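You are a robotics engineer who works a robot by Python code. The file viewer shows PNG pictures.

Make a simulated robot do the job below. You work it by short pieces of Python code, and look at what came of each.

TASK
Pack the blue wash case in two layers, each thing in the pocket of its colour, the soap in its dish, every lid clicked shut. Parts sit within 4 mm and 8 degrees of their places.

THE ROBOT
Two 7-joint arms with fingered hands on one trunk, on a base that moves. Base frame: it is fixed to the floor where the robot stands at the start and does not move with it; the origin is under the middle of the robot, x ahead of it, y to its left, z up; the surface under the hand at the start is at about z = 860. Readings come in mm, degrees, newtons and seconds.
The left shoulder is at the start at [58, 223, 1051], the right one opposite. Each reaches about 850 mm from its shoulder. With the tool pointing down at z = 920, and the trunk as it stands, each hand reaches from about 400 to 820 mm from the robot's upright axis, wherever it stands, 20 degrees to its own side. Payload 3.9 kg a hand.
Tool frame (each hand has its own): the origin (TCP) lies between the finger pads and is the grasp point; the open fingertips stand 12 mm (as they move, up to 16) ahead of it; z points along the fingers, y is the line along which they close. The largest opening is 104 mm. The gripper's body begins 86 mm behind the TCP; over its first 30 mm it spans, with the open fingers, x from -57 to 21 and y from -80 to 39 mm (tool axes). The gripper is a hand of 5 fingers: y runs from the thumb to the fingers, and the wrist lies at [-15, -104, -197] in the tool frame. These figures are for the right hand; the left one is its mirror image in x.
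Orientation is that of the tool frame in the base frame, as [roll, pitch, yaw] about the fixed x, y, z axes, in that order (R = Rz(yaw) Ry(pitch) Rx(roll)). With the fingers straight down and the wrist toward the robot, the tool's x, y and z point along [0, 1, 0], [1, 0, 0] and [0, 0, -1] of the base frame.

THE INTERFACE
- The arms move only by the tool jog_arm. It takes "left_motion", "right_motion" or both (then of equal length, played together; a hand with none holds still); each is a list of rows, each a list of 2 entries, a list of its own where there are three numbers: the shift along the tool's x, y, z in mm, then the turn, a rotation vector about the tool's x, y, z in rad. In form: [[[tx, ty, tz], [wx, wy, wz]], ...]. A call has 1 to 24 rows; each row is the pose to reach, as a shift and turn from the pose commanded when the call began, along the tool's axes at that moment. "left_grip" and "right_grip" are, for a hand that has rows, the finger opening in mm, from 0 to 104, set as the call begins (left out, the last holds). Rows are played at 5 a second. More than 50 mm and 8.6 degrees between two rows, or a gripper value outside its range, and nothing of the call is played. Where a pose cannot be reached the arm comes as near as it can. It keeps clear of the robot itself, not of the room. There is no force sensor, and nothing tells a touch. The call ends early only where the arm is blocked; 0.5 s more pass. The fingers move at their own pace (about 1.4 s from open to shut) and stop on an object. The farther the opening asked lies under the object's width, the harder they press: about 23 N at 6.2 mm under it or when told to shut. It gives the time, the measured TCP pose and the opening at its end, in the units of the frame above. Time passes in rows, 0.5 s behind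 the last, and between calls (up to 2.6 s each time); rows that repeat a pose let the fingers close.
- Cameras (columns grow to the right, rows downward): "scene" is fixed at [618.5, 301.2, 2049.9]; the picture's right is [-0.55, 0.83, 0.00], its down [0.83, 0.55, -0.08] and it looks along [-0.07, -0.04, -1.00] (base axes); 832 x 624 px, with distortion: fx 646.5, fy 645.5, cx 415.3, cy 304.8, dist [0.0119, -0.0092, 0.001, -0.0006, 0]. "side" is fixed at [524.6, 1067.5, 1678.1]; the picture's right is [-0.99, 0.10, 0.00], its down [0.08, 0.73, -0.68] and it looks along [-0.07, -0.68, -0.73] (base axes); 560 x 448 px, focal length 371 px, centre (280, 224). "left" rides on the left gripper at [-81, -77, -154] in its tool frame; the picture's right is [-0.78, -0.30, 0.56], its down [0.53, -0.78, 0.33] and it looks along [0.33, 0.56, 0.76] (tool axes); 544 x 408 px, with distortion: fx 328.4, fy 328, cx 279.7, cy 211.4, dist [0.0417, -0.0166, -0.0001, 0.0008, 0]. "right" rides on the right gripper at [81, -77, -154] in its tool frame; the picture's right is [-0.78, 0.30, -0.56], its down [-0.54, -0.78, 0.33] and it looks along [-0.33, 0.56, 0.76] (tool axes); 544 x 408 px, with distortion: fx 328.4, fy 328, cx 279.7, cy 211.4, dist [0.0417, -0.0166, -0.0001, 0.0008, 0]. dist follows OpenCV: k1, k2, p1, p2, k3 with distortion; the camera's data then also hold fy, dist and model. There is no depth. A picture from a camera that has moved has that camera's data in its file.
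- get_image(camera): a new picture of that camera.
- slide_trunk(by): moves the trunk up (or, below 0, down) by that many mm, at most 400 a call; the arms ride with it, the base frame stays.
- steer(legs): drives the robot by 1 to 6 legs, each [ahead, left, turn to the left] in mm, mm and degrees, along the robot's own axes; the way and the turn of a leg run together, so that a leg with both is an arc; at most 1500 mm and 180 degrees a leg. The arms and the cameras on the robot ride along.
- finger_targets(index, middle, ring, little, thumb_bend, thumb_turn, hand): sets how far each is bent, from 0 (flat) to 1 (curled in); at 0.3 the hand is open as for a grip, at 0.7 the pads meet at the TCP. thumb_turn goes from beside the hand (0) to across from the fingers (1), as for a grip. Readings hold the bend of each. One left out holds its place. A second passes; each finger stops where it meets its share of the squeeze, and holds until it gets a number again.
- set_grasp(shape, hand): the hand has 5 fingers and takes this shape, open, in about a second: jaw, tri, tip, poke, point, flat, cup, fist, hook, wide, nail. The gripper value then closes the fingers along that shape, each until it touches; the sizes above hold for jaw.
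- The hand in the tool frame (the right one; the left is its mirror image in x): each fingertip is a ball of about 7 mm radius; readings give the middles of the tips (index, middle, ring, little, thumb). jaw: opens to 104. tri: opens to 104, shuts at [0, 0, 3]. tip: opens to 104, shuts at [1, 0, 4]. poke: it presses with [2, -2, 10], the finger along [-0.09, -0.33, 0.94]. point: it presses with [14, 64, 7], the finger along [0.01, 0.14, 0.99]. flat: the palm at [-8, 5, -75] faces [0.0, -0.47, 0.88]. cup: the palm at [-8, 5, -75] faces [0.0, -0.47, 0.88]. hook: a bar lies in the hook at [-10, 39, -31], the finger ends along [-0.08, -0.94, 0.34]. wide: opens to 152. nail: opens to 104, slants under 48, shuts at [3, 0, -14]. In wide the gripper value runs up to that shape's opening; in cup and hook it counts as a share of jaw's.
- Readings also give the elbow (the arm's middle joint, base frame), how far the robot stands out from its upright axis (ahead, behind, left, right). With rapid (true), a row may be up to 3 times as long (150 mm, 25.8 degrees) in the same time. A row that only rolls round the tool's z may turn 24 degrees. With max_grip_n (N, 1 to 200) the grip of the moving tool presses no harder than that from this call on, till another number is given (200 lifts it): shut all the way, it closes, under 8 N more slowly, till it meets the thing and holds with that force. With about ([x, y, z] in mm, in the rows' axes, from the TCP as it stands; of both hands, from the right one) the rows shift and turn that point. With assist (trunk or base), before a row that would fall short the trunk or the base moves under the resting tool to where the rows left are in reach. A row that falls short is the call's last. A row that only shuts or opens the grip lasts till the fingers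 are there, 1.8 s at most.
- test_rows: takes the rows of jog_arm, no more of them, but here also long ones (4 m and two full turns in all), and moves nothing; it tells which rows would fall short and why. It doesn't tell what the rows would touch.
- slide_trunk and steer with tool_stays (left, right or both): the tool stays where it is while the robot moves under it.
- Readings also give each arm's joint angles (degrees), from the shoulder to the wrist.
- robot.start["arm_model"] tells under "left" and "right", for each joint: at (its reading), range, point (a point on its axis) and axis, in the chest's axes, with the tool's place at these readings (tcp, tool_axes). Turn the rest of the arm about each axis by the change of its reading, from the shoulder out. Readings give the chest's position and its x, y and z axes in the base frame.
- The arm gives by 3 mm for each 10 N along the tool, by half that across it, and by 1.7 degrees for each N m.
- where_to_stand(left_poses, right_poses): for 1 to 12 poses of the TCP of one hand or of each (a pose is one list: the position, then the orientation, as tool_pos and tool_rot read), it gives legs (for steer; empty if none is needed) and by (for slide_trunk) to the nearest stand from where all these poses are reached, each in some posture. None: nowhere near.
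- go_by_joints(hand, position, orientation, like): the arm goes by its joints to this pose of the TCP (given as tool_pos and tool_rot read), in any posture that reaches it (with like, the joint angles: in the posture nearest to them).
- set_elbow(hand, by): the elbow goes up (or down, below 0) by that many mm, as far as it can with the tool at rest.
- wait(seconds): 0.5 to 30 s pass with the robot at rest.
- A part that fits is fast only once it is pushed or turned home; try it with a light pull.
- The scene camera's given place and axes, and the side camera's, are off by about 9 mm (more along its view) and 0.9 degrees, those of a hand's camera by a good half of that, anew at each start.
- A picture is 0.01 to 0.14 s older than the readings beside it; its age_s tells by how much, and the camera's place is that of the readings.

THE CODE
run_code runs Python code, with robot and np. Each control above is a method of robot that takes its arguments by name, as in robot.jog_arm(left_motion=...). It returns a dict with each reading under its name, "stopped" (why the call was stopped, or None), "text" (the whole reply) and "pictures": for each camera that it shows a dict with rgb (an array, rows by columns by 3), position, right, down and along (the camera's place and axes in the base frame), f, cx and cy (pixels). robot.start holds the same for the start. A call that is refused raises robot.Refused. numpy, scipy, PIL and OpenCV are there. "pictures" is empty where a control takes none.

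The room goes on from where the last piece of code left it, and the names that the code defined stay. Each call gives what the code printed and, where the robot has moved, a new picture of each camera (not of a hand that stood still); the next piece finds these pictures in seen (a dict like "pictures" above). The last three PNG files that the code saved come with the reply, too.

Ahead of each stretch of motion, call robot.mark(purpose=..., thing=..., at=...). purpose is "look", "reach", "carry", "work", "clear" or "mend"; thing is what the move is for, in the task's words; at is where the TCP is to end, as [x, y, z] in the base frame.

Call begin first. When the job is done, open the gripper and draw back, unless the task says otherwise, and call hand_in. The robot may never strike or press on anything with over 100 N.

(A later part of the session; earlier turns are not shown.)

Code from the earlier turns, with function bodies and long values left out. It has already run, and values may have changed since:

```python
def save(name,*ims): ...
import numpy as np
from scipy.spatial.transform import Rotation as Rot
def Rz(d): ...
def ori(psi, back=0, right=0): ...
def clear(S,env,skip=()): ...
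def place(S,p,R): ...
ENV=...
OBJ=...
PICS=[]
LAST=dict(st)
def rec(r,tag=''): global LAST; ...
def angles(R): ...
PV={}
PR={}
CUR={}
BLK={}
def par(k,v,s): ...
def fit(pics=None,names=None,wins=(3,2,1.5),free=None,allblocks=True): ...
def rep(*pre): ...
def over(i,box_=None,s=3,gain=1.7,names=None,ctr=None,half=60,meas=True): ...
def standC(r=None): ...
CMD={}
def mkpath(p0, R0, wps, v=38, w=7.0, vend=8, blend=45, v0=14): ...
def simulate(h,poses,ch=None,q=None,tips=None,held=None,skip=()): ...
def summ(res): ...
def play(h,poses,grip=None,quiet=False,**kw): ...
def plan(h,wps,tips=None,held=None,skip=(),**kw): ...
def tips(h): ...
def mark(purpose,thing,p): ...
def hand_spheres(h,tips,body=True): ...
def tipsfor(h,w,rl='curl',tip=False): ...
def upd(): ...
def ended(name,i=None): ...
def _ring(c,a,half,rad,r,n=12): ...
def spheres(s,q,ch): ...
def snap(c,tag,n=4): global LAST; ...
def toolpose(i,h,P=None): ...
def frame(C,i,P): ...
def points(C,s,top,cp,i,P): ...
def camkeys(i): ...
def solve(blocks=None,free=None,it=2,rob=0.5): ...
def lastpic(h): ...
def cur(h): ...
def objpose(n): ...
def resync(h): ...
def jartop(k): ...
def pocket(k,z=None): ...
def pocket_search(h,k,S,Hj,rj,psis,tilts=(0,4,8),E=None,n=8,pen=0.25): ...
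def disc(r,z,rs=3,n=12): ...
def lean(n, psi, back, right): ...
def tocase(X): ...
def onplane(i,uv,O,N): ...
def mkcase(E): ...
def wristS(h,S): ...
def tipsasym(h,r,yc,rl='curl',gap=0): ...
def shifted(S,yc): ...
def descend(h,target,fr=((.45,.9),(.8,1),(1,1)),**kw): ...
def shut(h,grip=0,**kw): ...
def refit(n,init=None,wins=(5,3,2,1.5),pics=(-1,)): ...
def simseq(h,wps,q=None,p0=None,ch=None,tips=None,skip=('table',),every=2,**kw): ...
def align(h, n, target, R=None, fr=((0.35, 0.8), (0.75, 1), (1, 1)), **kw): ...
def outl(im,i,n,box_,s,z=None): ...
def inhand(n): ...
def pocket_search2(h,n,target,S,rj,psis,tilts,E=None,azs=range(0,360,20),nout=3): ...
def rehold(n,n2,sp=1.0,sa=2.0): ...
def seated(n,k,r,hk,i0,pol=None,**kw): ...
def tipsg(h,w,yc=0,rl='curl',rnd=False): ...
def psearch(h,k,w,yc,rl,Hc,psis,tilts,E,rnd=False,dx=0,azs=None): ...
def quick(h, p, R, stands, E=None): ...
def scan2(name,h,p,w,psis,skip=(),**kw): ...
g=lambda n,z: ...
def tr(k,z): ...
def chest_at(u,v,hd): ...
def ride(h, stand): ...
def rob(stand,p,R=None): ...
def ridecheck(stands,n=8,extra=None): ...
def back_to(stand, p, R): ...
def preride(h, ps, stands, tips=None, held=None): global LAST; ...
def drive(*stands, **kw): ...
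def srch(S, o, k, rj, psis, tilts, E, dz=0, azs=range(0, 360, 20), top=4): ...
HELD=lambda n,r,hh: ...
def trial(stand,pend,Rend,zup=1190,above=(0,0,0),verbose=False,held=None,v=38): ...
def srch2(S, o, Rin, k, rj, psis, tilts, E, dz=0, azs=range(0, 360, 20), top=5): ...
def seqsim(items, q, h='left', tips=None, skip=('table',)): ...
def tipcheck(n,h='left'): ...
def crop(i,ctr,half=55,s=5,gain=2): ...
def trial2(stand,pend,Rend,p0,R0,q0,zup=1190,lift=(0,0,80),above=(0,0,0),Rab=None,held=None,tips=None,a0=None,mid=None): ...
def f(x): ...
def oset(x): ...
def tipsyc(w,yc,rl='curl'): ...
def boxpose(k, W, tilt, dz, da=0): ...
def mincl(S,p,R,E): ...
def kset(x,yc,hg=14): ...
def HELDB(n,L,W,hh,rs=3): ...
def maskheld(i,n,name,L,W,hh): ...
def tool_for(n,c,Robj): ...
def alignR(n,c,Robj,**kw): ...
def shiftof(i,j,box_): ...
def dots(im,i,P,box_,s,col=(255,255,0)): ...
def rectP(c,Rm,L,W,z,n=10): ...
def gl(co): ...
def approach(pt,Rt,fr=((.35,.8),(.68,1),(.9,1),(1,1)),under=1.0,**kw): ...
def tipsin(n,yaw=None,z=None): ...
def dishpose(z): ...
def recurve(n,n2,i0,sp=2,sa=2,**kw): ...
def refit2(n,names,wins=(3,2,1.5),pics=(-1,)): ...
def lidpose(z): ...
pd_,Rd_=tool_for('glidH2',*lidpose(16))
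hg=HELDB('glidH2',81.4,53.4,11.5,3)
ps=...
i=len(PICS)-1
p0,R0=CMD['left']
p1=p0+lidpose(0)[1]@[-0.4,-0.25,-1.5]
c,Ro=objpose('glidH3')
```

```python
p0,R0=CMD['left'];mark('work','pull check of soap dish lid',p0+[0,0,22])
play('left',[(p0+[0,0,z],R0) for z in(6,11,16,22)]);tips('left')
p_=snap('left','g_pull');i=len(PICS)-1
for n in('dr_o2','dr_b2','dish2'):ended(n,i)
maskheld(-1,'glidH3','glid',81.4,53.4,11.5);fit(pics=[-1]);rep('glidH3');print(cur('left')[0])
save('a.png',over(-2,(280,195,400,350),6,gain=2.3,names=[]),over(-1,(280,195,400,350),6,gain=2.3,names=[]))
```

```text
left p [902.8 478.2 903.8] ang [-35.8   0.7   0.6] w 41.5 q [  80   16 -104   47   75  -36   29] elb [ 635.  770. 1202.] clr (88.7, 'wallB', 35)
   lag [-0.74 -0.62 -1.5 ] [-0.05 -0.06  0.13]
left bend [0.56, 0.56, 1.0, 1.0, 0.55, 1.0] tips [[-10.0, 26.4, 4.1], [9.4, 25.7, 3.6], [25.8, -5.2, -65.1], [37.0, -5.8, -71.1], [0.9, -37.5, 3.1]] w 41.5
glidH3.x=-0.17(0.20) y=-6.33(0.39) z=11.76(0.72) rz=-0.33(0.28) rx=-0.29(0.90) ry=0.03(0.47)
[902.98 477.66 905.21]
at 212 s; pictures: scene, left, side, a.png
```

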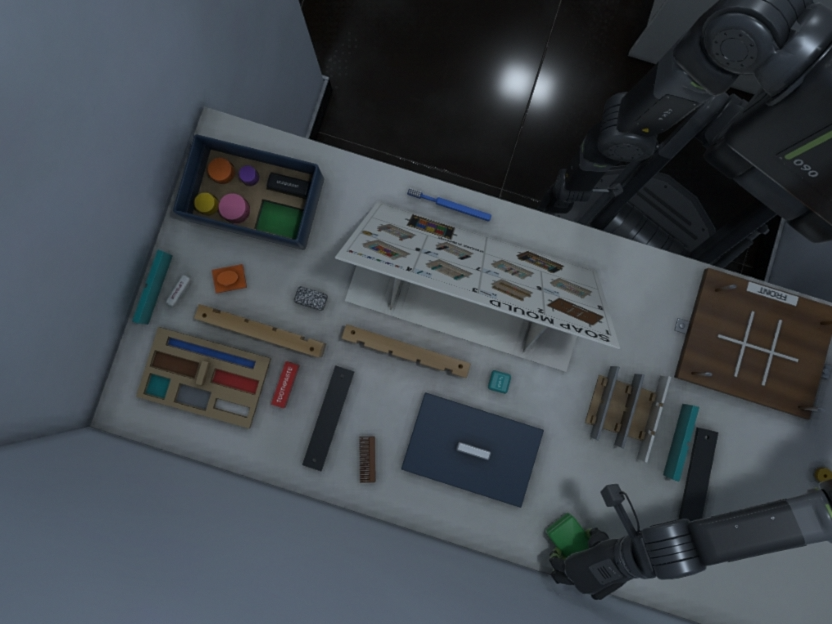

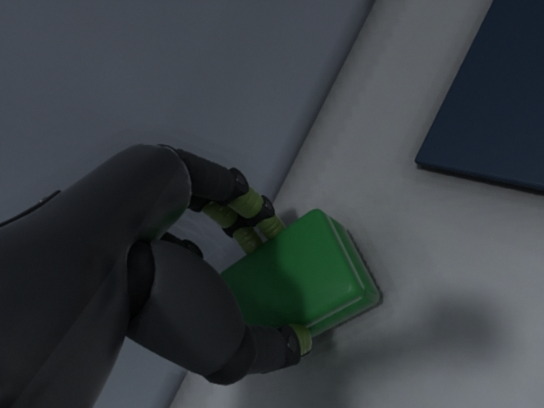

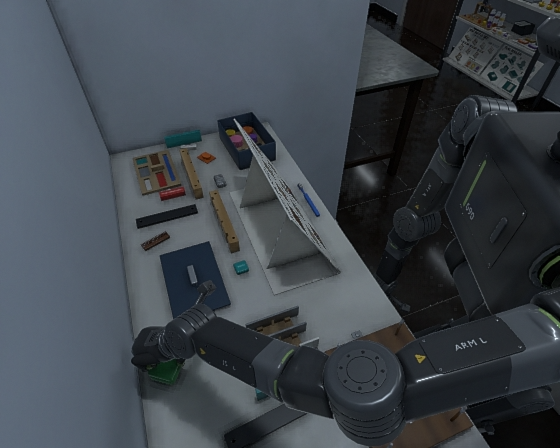

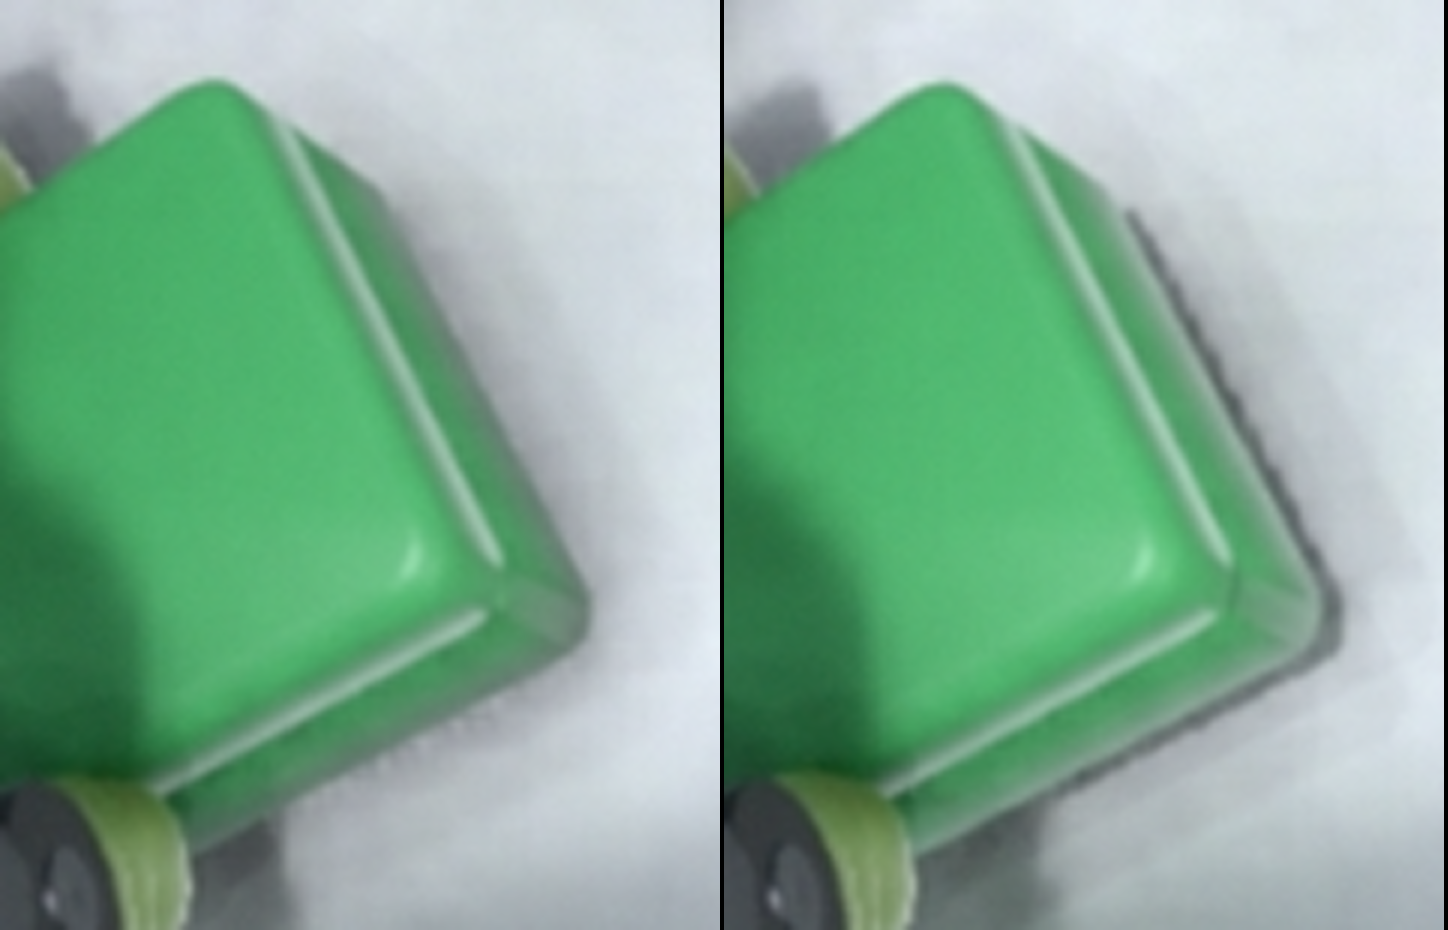

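```python
OBJ.pop('dish');o,Ro=inhand('glidH3');print(o,Ro)
CUR['gCH']=dict(fr=('tool','left',Ro)+tuple(par('gCH.'+k,x,.5) for k,x in zip('xyz',o-22.0*Ro[:,2]))+(par('gCH.rz',0,1),par('gCH.rx',0,1),par('gCH.ry',0,1)),u=0,v=0,L='glid.L',W='glid.W',z0=0,z1=33.5,t=(1e8,1e9),cams=('left',))
upd();Ec={k:v for k,v in {**ENV,**OBJ}.items() if k.startswith(('case','wallR','yC','puC','piC','oC','kC'))}
Sq=wristS('left',hand_spheres('left',LAST['left_fingertips']));To=np.array(LAST['left_fingertips']);To[:2,1]+=6;Sfo=wristS('left',hand_spheres('left',To));Sso=wristS('left',hand_spheres('left',tipsfor('left',58)))
def gpose(tilt,da,dz=0.3):
    c,Rb_=boxpose('g',53,-tilt,dz,da=da);return c,Rb_@Rz(-90)
for tilt in(6,8,10,12,14):
    da=-(28.55-9*np.tan(np.radians(tilt))*.85-26.5*np.cos(np.radians(tilt)))+0.4
    p,R=tool_for('gCH',*gpose(tilt,da));print(tilt,round(da,1),angles(R),[clear(place(S_,p,R),Ec) for S_ in(Sq,Sfo,Sso)])
pg_,Rg_=tool_for('gCH',*gpose(11,-0.6));pc,Rc=cur('left');q0=np.array(LAST['left_joint angles'])
out=[trial2((u,v,hd),pg_,Rg_,pc,Rc,q0,Rab=ori(-160,-5,0),lift=(-25,0,80)) for u in(160,190,220) for v in(40,80,120,160,200) for hd in(-70,-80,-90,-100)]
out.sort(key=lambda r:-min(r['arm1'],r['arm2'],3*r['m'],r['hand1']*1.5)+10*r['e'])
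for r in out[:12]:print(r)
```

```text
[-0.17 -6.33 11.76] [[ 1.    0.    0.02]
 [ 0.   -1.    0.01]
 [ 0.02 -0.01 -1.  ]]
6 -1.0 [-176.64   -5.64    0.96] [(-1.9, 'case_far', 43), (-1.9, 'case_far', 43), (-2.2, 'case_far', 43)]
8 -0.8 [-176.67   -7.64    0.97] [(-0.2, 'case_far', 43), (-0.2, 'case_far', 43), (-0.5, 'case_far', 43)]
10 -0.7 [-176.71   -9.64    0.97] [(1.6, 'case_far', 43), (1.6, 'case_far', 43), (-0.8, 'kC', 8)]
12 -0.6 [-176.74  -11.64    0.97] [(3.4, 'case_far', 43), (0.9, 'kC', 8), (-1.7, 'kC', 8)]
14 -0.5 [-176.78  -13.64    0.98] [(5.3, 'case_far', 43), (0.0, 'kC', 8), (-2.6, 'kC', 8)]
{'stand': (220, 160, -70), 'pb': [658.0, 593.0, 1190.0], 'psi': -112, 'e': 0.0, 'm': 38, 'arm1': 53.6, 'arm2': 38.4, 'hand1': 48.1, 'hand2': 68.9, 'q': [77, 42, -99, 95, 102, -58, -62]}
{'stand': (190, 160, -70), 'pb': [678.0, 615.0, 1190.0], 'psi': -112, 'e': 0.0, 'm': 35, 'arm1': 41.5, 'arm2': 27.1, 'hand1': 46.5, 'hand2': 68.9, 'q': [77, 45, -98, 92, 105, -60, -67]}
{'stand': (220, 200, -70), 'pb': [688.0, 566.0, 1190.0], 'psi': -112, 'e': 0.0, 'm': 36, 'arm1': 87.1, 'arm2': 26.8, 'hand1': 45.8, 'hand2': 68.9, 'q': [77, 36, -96, 85, 105, -61, -66]}
{'stand': (220, 120, -70), 'pb': [629.0, 619.0, 1190.0], 'psi': -112, 'e': 0.0, 'm': 33, 'arm1': 22.3, 'arm2': 47.9, 'hand1': 50.4, 'hand2': 68.9, 'q': [78, 48, -101, 104, 100, -56, -58]}
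{'stand': (160, 160, -70), 'pb': [698.0, 638.0, 1190.0], 'psi': -112, 'e': 0.0, 'm': 32, 'arm1': 31.8, 'arm2': 16.2, 'hand1': 45.0, 'hand2': 68.9, 'q': [77, 47, -97, 89, 107, -62, -72]}
{'stand': (190, 200, -70), 'pb': [708.0, 589.0, 1190.0], 'psi': -112, 'e': 0.0, 'm': 34, 'arm1': 75.8, 'arm2': 16.1, 'hand1': 44.2, 'hand2': 68.9, 'q': [76, 38, -95, 82, 106, -63, -71]}
{'stand': (190, 120, -70), 'pb': [649.0, 642.0, 1190.0], 'psi': -112, 'e': 0.0, 'm': 36, 'arm1': 9.6, 'arm2': 36.6, 'hand1': 48.9, 'hand2': 68.9, 'q': [78, 51, -100, 101, 102, -58, -64]}
{'stand': (220, 200, -80), 'pb': [689.0, 648.0, 1190.0], 'psi': -102, 'e': 0.0, 'm': 37, 'arm1': 8.9, 'arm2': 43.8, 'hand1': 45.9, 'hand2': 68.9, 'q': [78, 51, -100, 95, 104, -56, -61]}
{'stand': (160, 200, -70), 'pb': [728.0, 611.0, 1190.0], 'psi': -112, 'e': 0.0, 'm': 31, 'arm1': 66.9, 'arm2': 5.8, 'hand1': 42.6, 'hand2': 68.9, 'q': [76, 40, -94, 79, 108, -65, -76]}
{'stand': (160, 120, -70), 'pb': [669.0, 664.0, 1190.0], 'psi': -112, 'e': 0.0, 'm': 33, 'arm1': -0.4, 'arm2': 25.1, 'hand1': 47.3, 'hand2': 68.9, 'q': [77, 53, -99, 98, 105, -60, -70]}
{'stand': (190, 200, -80), 'pb': [705.0, 673.0, 1190.0], 'psi': -102, 'e': 0.0, 'm': 35, 'arm1': -2.7, 'arm2': 33.1, 'hand1': 44.7, 'hand2': 68.9, 'q': [78, 53, -99, 93, 107, -58, -67]}
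{'stand': (220, 80, -70), 'pb': [599.0, 646.0, 1190.0], 'psi': -112, 'e': 0.0, 'm': 25, 'arm1': -7.2, 'arm2': 55.0, 'hand1': 52.7, 'hand2': 68.9, 'q': [79, 53, -104, 112, 97, -54, -55]}
at 212 s; pictures: none, as the robot has not moved
```

```python
stG=(215,135,-74);Rab=ori(-140,-3,0);pa=np.r_[pg_[:2],1195]+[10,0,0];pb,Rb=back_to(stG,pa,Rab);print(pb,angles(Rb))
hg=HELDB('gCH',81.4,53.4,33.5,3);p0,R0=CMD['left']
ps=plan('left',[(p0+[-35,5,80],R0),(pb,Rb)],held=hg,skip=('table',),v0=12,v=40)
q1=preride('left',ps,[stG],held=hg)
ps2=mkpath(pa,Rab,[(pg_+[-10,0,130],Rg_),(pg_,Rg_)]);summ(simulate('left',ps2,ch=chest_at(*stG),q=q1,held=hg,skip=('case','table','kC')))
```

```text
[ 648.31  650.46 1195.  ] [-87.81  -3.    -0.  ]
rows 14 ikerr 0.0 margin 30 arm (-24.3, 'wallL', 13) hand (12.3, 'wallB', 0) held (28.8, 'wallB', 0) other 336 qend [112  63 -90 114 115 -70 -14]
ride [(33.5, 'board', 224, np.float64(0.75))]
rows 12 ikerr 0.0 margin 30 arm (50.1, 'board', 11) hand (37.9, 'board', 11) held (18.5, 'piC', 11) other 242 qend [  80   51 -104  104  102  -54  -59]
at 212 s; pictures: none, as the robot has not moved
```

```python
for off,psi in(((-40,-70),-130),((-60,-50),-125),((-40,-70),-115),((-90,-70),-130),((-90,-30),-130)):
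    Rab=ori(psi,-3,0);pa=np.r_[pg_[:2]+off,1200];pb,Rb=back_to(stG,pa,Rab);print(off,psi,pb.round(),angles(Rb))
    ps=plan('left',[(p0+[-35,5,80],R0),(pb,Rb)],held=hg,skip=('table',),v0=12,v=40);q1=preride('left',ps,[stG],held=hg)
    ps2=mkpath(pa,Rab,[(pg_+[-10,0,130],Rg_),(pg_,Rg_)]);summ(simulate('left',ps2,ch=chest_at(*stG),q=q1,held=hg,skip=('case','table','kC')))
```

```text
(-40, -70) -130 [ 673.  568. 1200.] [-77.81  -3.     0.  ]
rows 13 ikerr 0.0 margin 37 arm (46.5, 'wallL', 12) hand (12.2, 'wallB', 0) held (28.7, 'wallB', 0) other 336 qend [111  49 -91 107 106 -66   4]
ride [(39.8, 'board', 224, np.float64(0.62))]
rows 13 ikerr 0.0 margin 33 arm (48.8, 'board', 12) hand (37.9, 'board', 12) held (18.5, 'piC', 12) other 242 qend [  79   52 -102  104  101  -55  -59]
(-60, -50) -125 [ 645.  565. 1200.] [-72.81  -3.     0.  ]
rows 14 ikerr 0.0 margin 31 arm (44.5, 'wallL', 13) hand (12.0, 'wallB', 0) held (28.5, 'wallB', 0) other 336 qend [113  49 -92 113 101 -65  16]
ride [(38.3, 'board', 230, np.float64(0.62))]
rows 14 ikerr 0.0 margin 30 arm (49.1, 'board', 13) hand (37.9, 'board', 13) held (18.5, 'piC', 13) other 242 qend [  79   52 -102  104  101  -55  -59]
(-40, -70) -115 [ 673.  568. 1200.] [-62.81  -3.     0.  ]
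rows 13 ikerr 0.0 margin 33 arm (45.6, 'wallL', 12) hand (12.2, 'wallB', 0) held (28.7, 'wallB', 0) other 336 qend [114  49 -94 111  97 -66  24]
ride [(40.2, 'board', 224, np.float64(0.62))]
rows 15 ikerr 0.0 margin 31 arm (49.2, 'board', 14) hand (37.9, 'board', 14) held (18.5, 'piC', 14) other 242 qend [  79   52 -103  104  101  -54  -59]
(-90, -70) -130 [ 642.  529. 1200.] [-77.81  -3.     0.  ]
rows 13 ikerr 0.0 margin 35 arm (79.3, 'wallL', 12) hand (12.4, 'wallB', 0) held (28.9, 'wallB', 0) other 336 qend [112  43 -91 109 103 -64  12]
ride [(37.9, 'board', 236, np.float64(0.62))]
rows 13 ikerr 0.0 margin 33 arm (48.4, 'board', 12) hand (37.9, 'board', 12) held (18.5, 'piC', 12) other 242 qend [  78   52 -101  104  100  -55  -59]
(-90, -30) -130 [ 611.  553. 1200.] [-77.81  -3.     0.  ]
rows 14 ikerr 0.0 margin 27 arm (53.3, 'wallL', 13) hand (12.2, 'wallB', 0) held (28.8, 'wallB', 0) other 336 qend [114  47 -91 117 103 -64  17]
ride [(37.7, 'board', 242, np.float64(0.62))]
rows 13 ikerr 0.0 margin 27 arm (49.0, 'board', 12) hand (37.9, 'board', 12) held (18.5, 'piC', 12) other 242 qend [  79   52 -102  104  101  -55  -59]
at 212 s; pictures: none, as the robot has not moved
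```

```python
Rab=ori(-135,-3,0);pa=np.r_[pg_[:2]+[-70,-80],1200];pb,Rb=back_to(stG,pa,Rab);print(pb.round(),angles(Rb))
ps=plan('left',[(p0+[-35,5,80],R0),(pb,Rb)],held=hg,skip=('table',),v0=12,v=40);q1=preride('left',ps,[stG],held=hg)
mark('carry','soap dish to its pocket',pg_)
play('left',ps);tips('left')
p_=snap('left','g_up');maskheld(-1,'gCH','glid',81.4,53.4,33.5);i=len(PICS)-1;fit(pics=[-1]);rep('glidH3')
save('a.png',over(-1,(200,180,420,380),4,gain=2.3))
```

```text
[ 662.  538. 1200.] [-82.81  -3.     0.  ]
rows 13 ikerr 0.0 margin 40 arm (74.0, 'wallL', 12) hand (12.2, 'wallB', 0) held (28.7, 'wallB', 0) other 336 qend [110  44 -90 104 107 -65   1]
ride [(38.3, 'board', 230, np.float64(0.62))]
left p [ 662.2  538.8 1198.5] ang [-82.5  -2.7  -0.3] w 41.4 q [110  44 -91 104 107 -65   2] elb [ 614.  926. 1349.] clr (74.2, 'wallL', 24)
   lag [-0.32  0.54 -1.5 ] [-0.34  0.26  0.31]
left bend [0.56, 0.56, 1.0, 1.0, 0.55, 1.0] tips [[-10.0, 26.4, 4.1], [9.4, 25.7, 3.6], [25.8, -5.2, -65.1], [37.0, -5.8, -71.1], [0.9, -37.5, 3.1]] w 41.4
glidH3.x=-0.35(0.19) y=-6.28(0.37) z=11.93(0.70) rz=-0.28(0.25) rx=-0.44(0.85) ry=0.11(0.41)
at 215 s; pictures: scene, left, side, a.png
```

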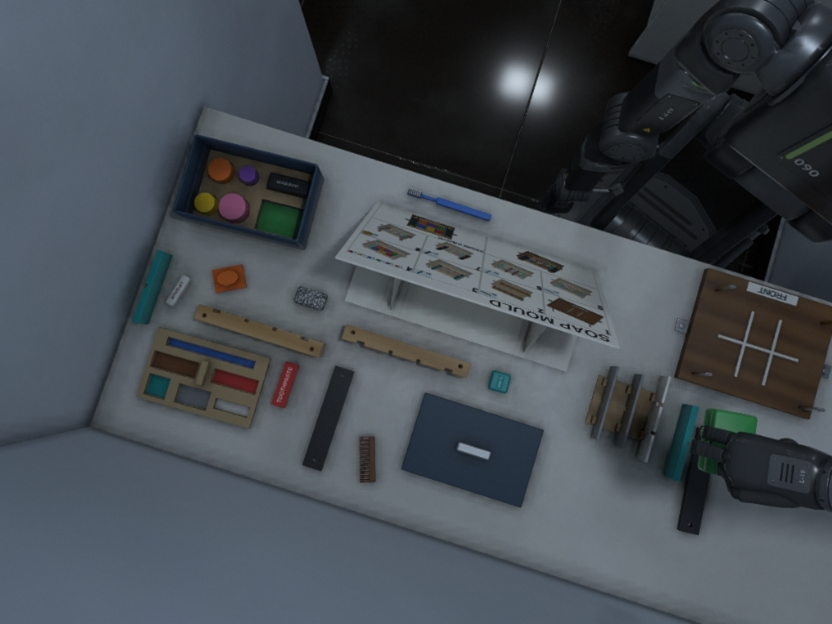

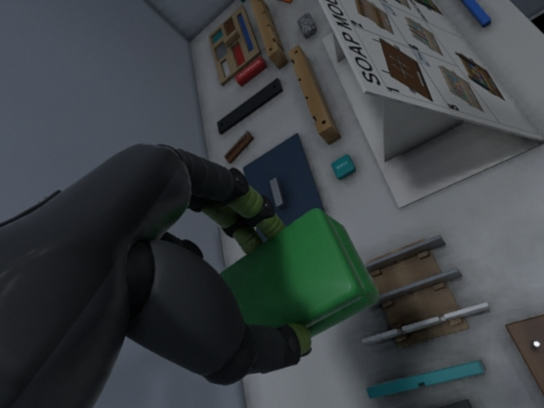

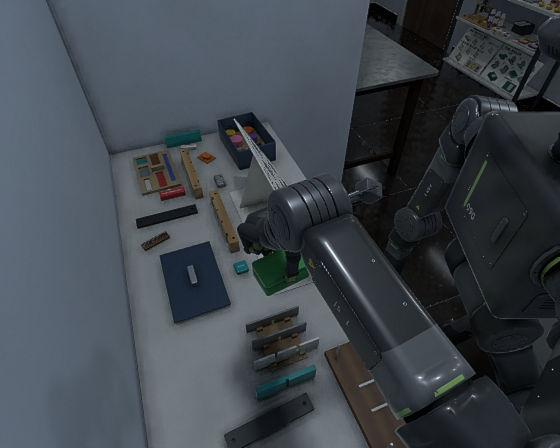

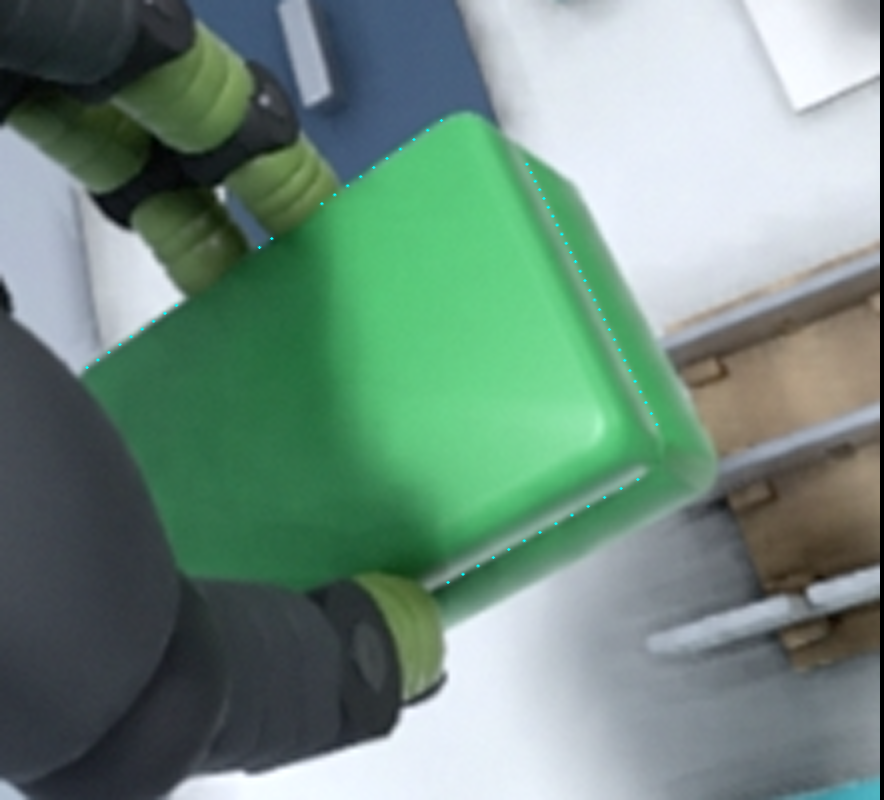

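```python
mid=(203,375,-48);ridecheck([mid,stG],extra=place(hg,*cur('left')))
drive(mid,stG);print(standC(),cur('left')[0],angles(cur('left')[1]));maskheld(-1,'gCH','glid',81.4,53.4,33.5);fit(pics=[-1]);rep('glidH3','Pg','case');upd()
def syncg():
    o,Ro=inhand('glidH3');CUR['gCH']['fr']=('tool','left',Ro)+CUR['gCH']['fr'][3:]
    for k,x in zip('xyz',o-22.0*Ro[:,2]):PV['gCH.'+k]=x;PR['gCH.'+k]=(x,.5)
syncg();cg,Rog=gpose(11.5,-0.6);pg_,Rg_=tool_for('gCH',cg,Rog);hg=HELDB('gCH',81.4,53.4,33.5,3)
ps=plan('left',[(pg_+[-14,-6,135],Rg_),(pg_+[-3,-1,28],Rg_)],held=hg,vend=6,skip=('table',))
for z in(90,70,50,35,25,15,5,0):
    r=simulate('left',[(pg_+[0,0,z]+np.array([-.11,-.05,0])*max(0,z-5),Rg_)],held=hg,skip=('case_insert','table'),q=simulate('left',ps)[-1]['q'])[0];print(z,r['hand'],r['held'],r['arm'])
save('a.png',over(-1,None,2))
```

```text
ride [(38.2, 'board', 242, np.float64(1.0)), (37.6, 'board', 248, np.float64(0.25))]
now [214.5 137.8 -74.4]
[214.54 137.83 -74.35] [ 421.75 -257.12 1198.74] [-135.12   -2.56   -0.3 ]
glidH3.x=-0.37(0.19) y=-6.18(0.38) z=11.82(0.71) rz=0.02(0.25) rx=0.54(0.83) ry=0.09(0.39)
Pg.a=28.01(0.03) b=55.89(0.11) L=57.09(0.03) W=84.72(0.21)
case.u=483.66(0.11) v=-235.37(0.11) yaw=3.19(0.02) L=141.38(0.06) W=221.34(0.10) h=79.02(0.07) zi=14.37(0.07) zf=4.00(2.00)
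rows 12 ikerr 0.0 margin 35 arm (57.5, 'board', 11) hand (8.8, 'case_far', 11) held (6.0, 'case_ledgeL', 11) other 336 qend [  81   52 -100  105  102  -58  -57]
90 (55.5, 'case_far', 45) (23.4, 'case_left', 0) (75.4, 'board', 3)
70 (36.5, 'case_far', 45) (12.8, 'case_left', 0) (71.1, 'board', 3)
50 (19.3, 'case_far', 45) (11.9, 'case_left', 4) (66.8, 'board', 3)
35 (10.8, 'case_far', 45) (6.6, 'case_ledgeL', 0) (60.4, 'board', 28)
25 (7.2, 'case_far', 44) (6.1, 'case_ledgeL', 0) (56.6, 'board', 28)
15 (3.7, 'case_far', 43) (5.6, 'case_ledgeL', 4) (53.3, 'board', 28)
5 (2.3, 'case_far', 43) (5.2, 'case_ledgeL', 4) (50.4, 'board', 28)
0 (2.3, 'case_far', 43) (5.2, 'case_ledgeL', 4) (49.2, 'board', 28)
at 219 s; pictures: scene, right, left, side, a.png
```

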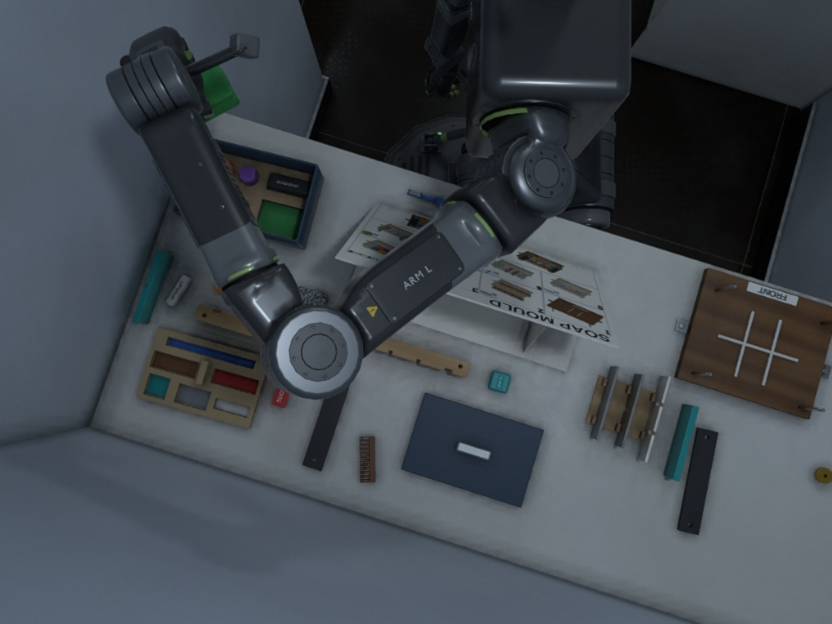

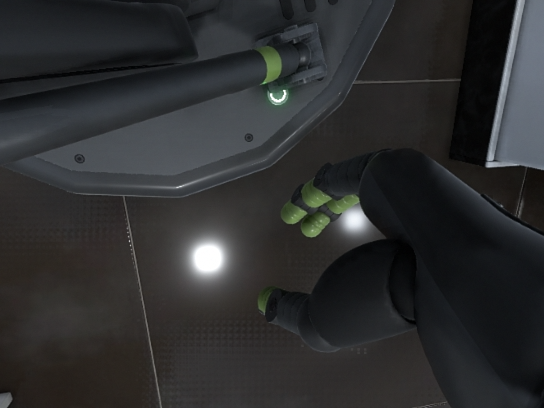

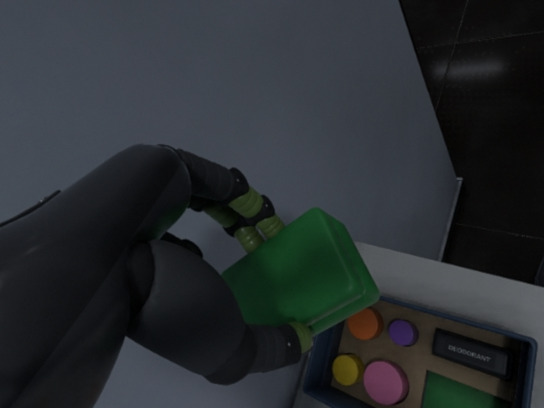

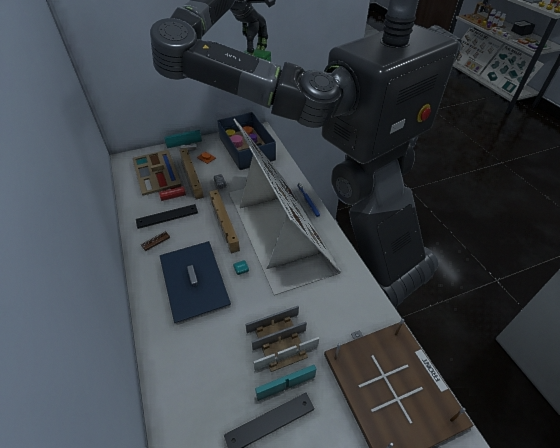

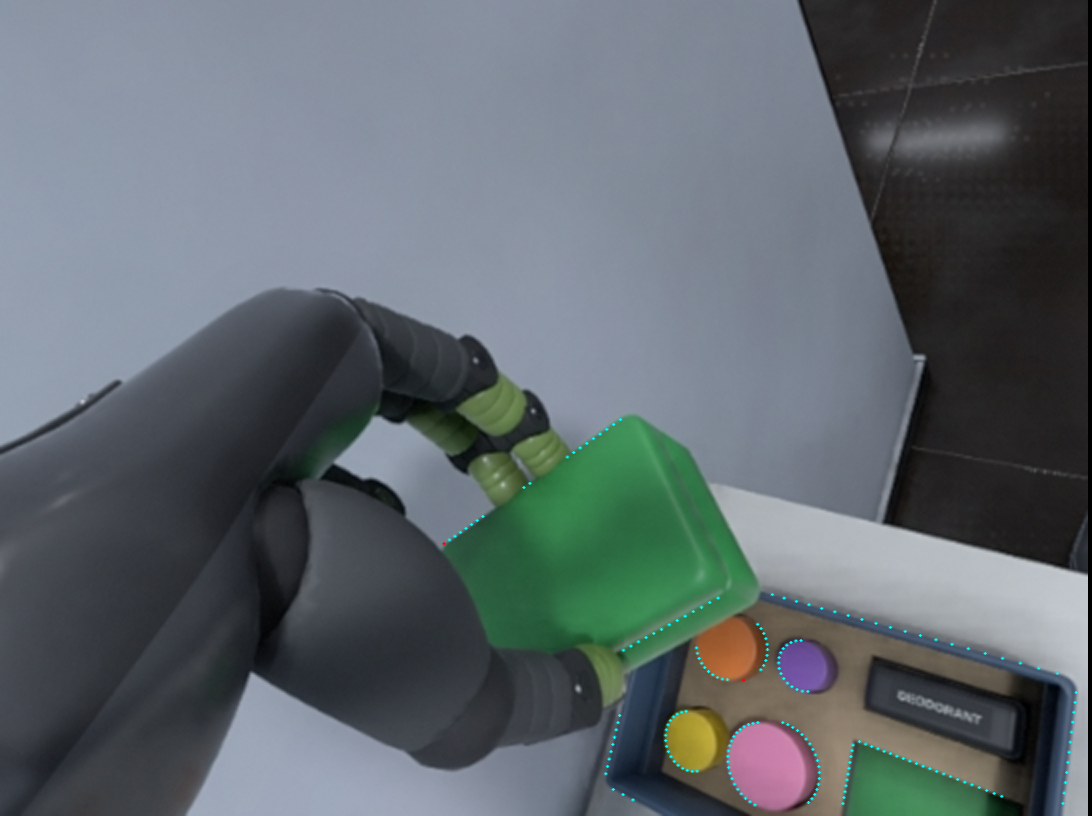

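```python
play('left',ps);tips('left')
p_=snap('left','g_case');maskheld(-1,'gCH','glid',81.4,53.4,33.5);fit(pics=[-1]);rep('glidH3','Pg','case');syncg();upd()
cg,Rog=gpose(11.5,-0.6);c,Ro=objpose('gCH');print(tocase(c),tocase(cg),np.degrees(Rot.from_matrix(Ro@Rog.T).as_rotvec()))
save('a.png',over(-1,(130,120,460,408),3,gain=2.4))
```

```text
left p [ 493.5 -178.9  929.9] ang [-176.8  -10.6    0.7] w 40.4 q [  81   52 -100  106  102  -58  -56] elb [ 728.   49. 1227.] clr (57.2, 'board', 28)
   lag [ 1.15  1.03 -1.13] [ 0.28 -0.27  0.28]
left bend [0.55, 0.55, 1.0, 1.0, 0.55, 1.0] tips [[-10.0, 26.4, 4.1], [8.1, 26.3, 3.6], [25.4, -4.9, -64.1], [37.0, -5.8, -71.1], [0.0, -36.7, 2.6]] w 40.4
glidH3.x=-0.37(0.18) y=-6.01(0.36) z=11.96(0.68) rz=0.01(0.24) rx=0.19(0.80) ry=0.08(0.37)
Pg.a=27.98(0.03) b=55.89(0.11) L=57.07(0.03) W=84.72(0.21)
case.u=483.71(0.11) v=-235.38(0.11) yaw=3.19(0.02) L=141.41(0.06) W=221.38(0.09) h=79.01(0.07) zi=14.39(0.07) zf=4.00(2.00)
[[23.41 56.58 38.91]] [[27.38 55.89 10.78]] [0.21 0.09 0.19]
at 222 s; pictures: scene, left, side, a.png
```

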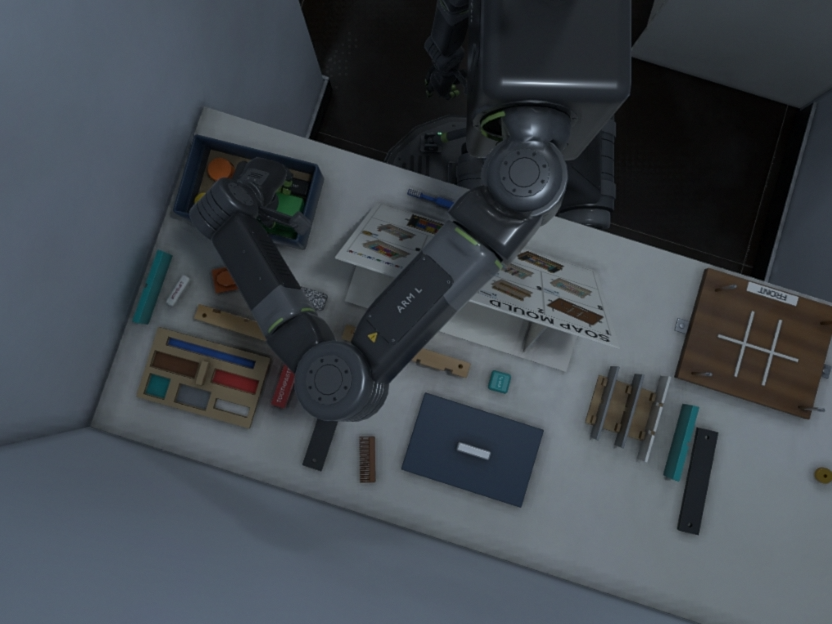

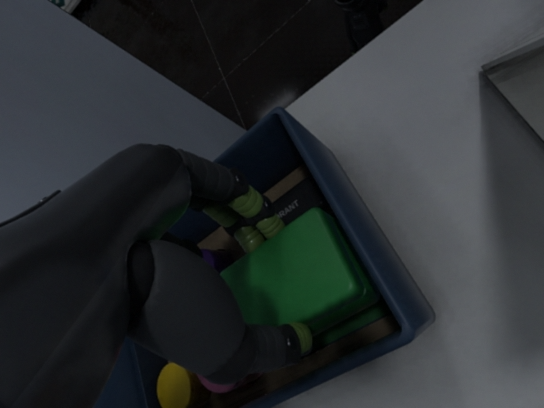

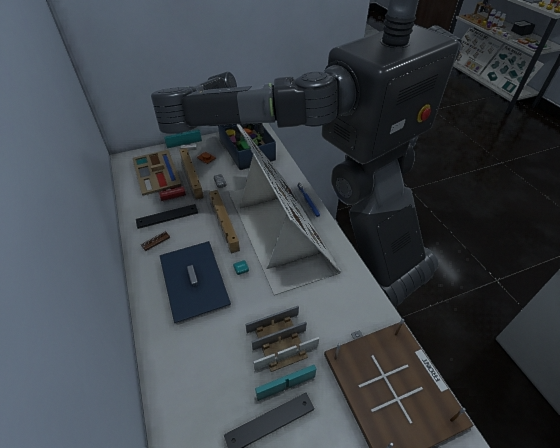

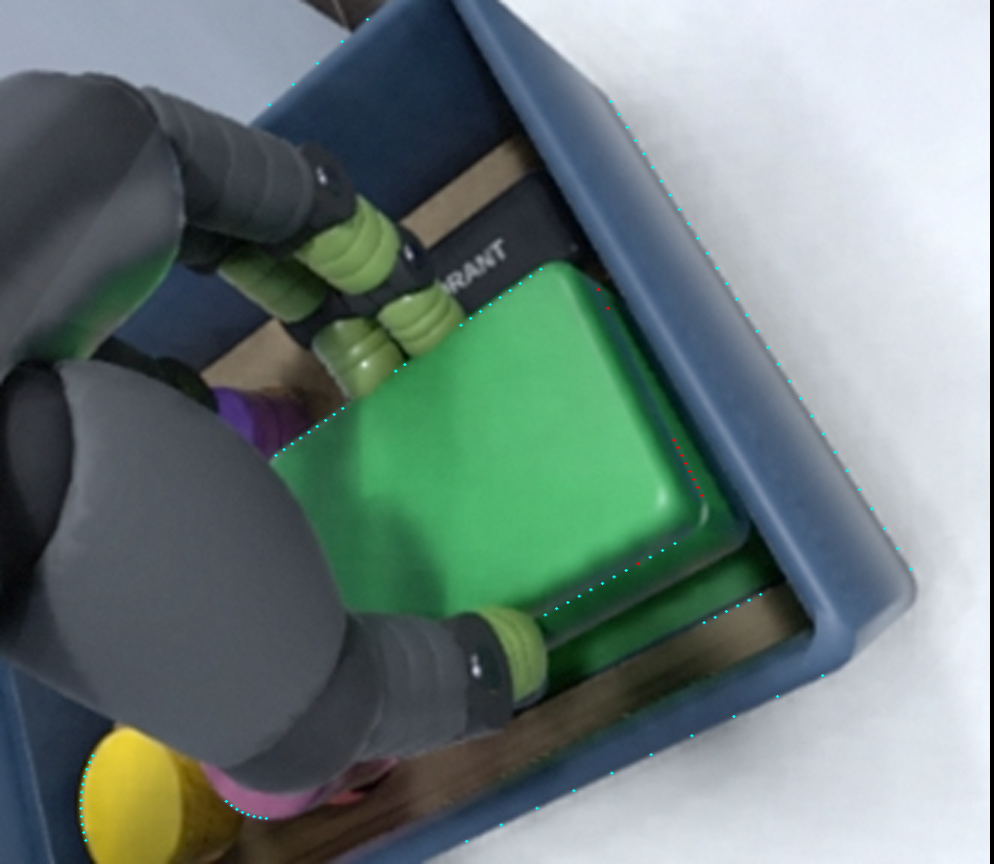

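```python
i=len(PICS)-1;BLK.pop((i,'glidH3n'),None);ended('glidH3n',i);solve();syncg();rep('glidH3')
cg,Rog=gpose(12.3,-0.7,0.0);cg=cg+Rz(3.2)@[0,0.2,0];pg_,Rg_=tool_for('gCH',cg,Rog);Sq=wristS('left',hand_spheres('left',LAST['left_fingertips']));print(clear(place(Sq,pg_,Rg_),Ec))
alignR('gCH',cg,Rog,fr=((.35,.55),(.66,.92),(.87,1),(1,1)));tips('left')
p_=snap('left','g_in');maskheld(-1,'gCH','glid',81.4,53.4,33.5);fit(pics=[-1]);rep('glidH3');syncg()
c,Ro=objpose('gCH');print(tocase(c),tocase(cg),np.degrees(Rot.from_matrix(Ro@Rog.T).as_rotvec()),clear(place(Sq,*cur('left')),Ec))
save('a.png',over(-1,(160,150,440,408),4,gain=2.6))
```

```text
glidH3.x=-0.41(0.19) y=-6.14(0.38) z=11.66(0.71) rz=0.11(0.25) rx=0.72(0.82) ry=-0.03(0.38)
(3.0, 'case_far', 43)
d [  3.42  -0.13 -28.53] [-0.07 -0.34 -0.26]
left p [ 497.1 -179.5  902.6] ang [-177.3  -10.5    0.8] w 40.4 q [  78   51 -100  103  100  -56  -59] elb [ 727.   46. 1212.] clr (49.1, 'board', 28)
   lag [1.3  0.55 0.09] [0.24 0.16 0.04]
left bend [0.55, 0.55, 1.0, 1.0, 0.55, 1.0] tips [[-10.0, 26.4, 4.1], [8.1, 26.3, 3.6], [25.4, -4.9, -64.1], [37.0, -5.8, -71.1], [0.0, -36.7, 2.6]] w 40.4
glidH3.x=-0.33(0.19) y=-6.10(0.38) z=11.65(0.71) rz=0.13(0.25) rx=0.82(0.83) ry=-0.32(0.37)
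[[28.05 56.09 11.9 ]] [[27.21 56.18 10.85]] [-0.25  0.19 -0.25] (1.9, 'case_far', 43)
at 223 s; pictures: scene, left, side, a.png
```

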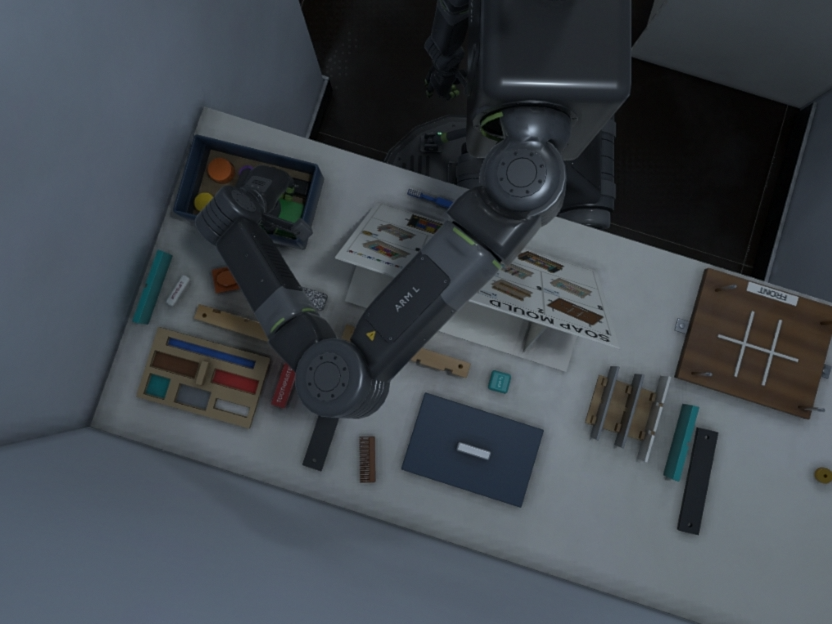

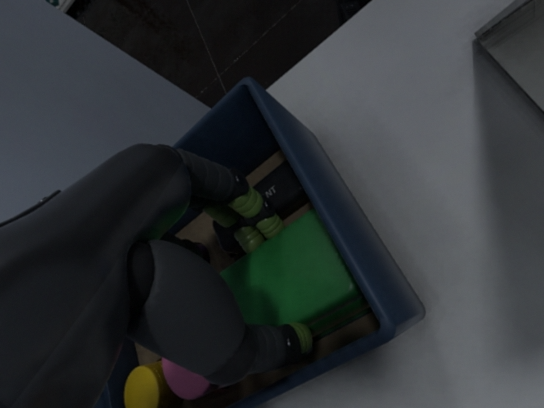

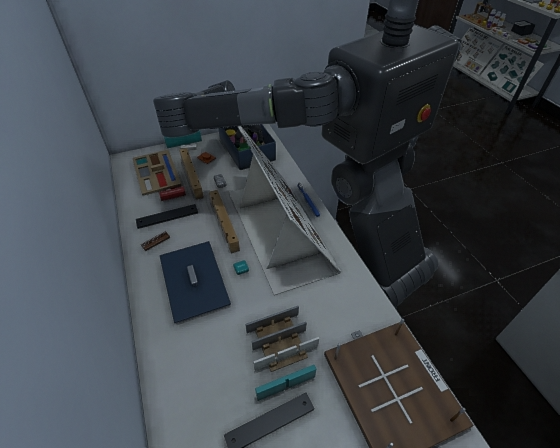

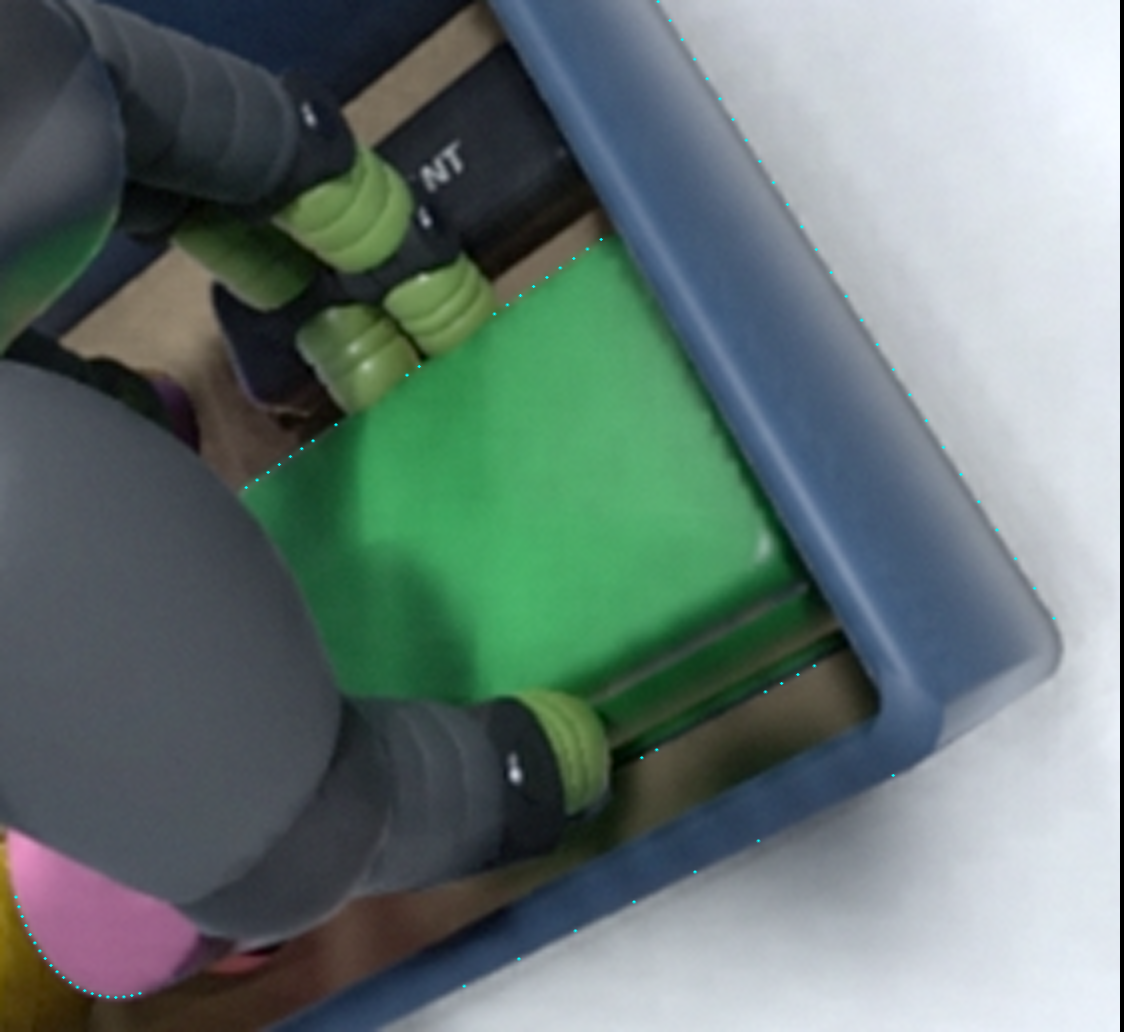

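```python
mark('clear','soap dish',CMD['left'][0])
rec(robot.finger_targets(index=0.5,middle=0.5,hand='left'),'ft');tips('left')
p_=snap('left','g_open');i=len(PICS)-1;ended('glidH3',i)
for n in('Pg','Pg_r'):ended(n,i)
fit(pics=[-1]);print(cur('left')[0]);tips('left')
save('a.png',over(-1,(160,150,440,408),4,gain=2.6))
```

```text
left bend [0.51, 0.51, 1.0, 1.0, 0.48, 1.0] tips [[-8.5, 31.4, 3.8], [7.5, 32.5, 4.6], [25.4, -4.9, -64.1], [36.2, -6.0, -70.6], [0.9, -38.9, 3.1]] w 56.9
[ 495.62 -178.3   903.61]
left bend [0.51, 0.51, 1.0, 1.0, 0.48, 1.0] tips [[-8.5, 31.4, 3.8], [7.5, 32.5, 4.6], [25.4, -4.9, -64.1], [36.2, -6.0, -70.6], [0.9, -38.9, 3.1]] w 56.9
at 224 s; pictures: scene, left, side, a.png
```

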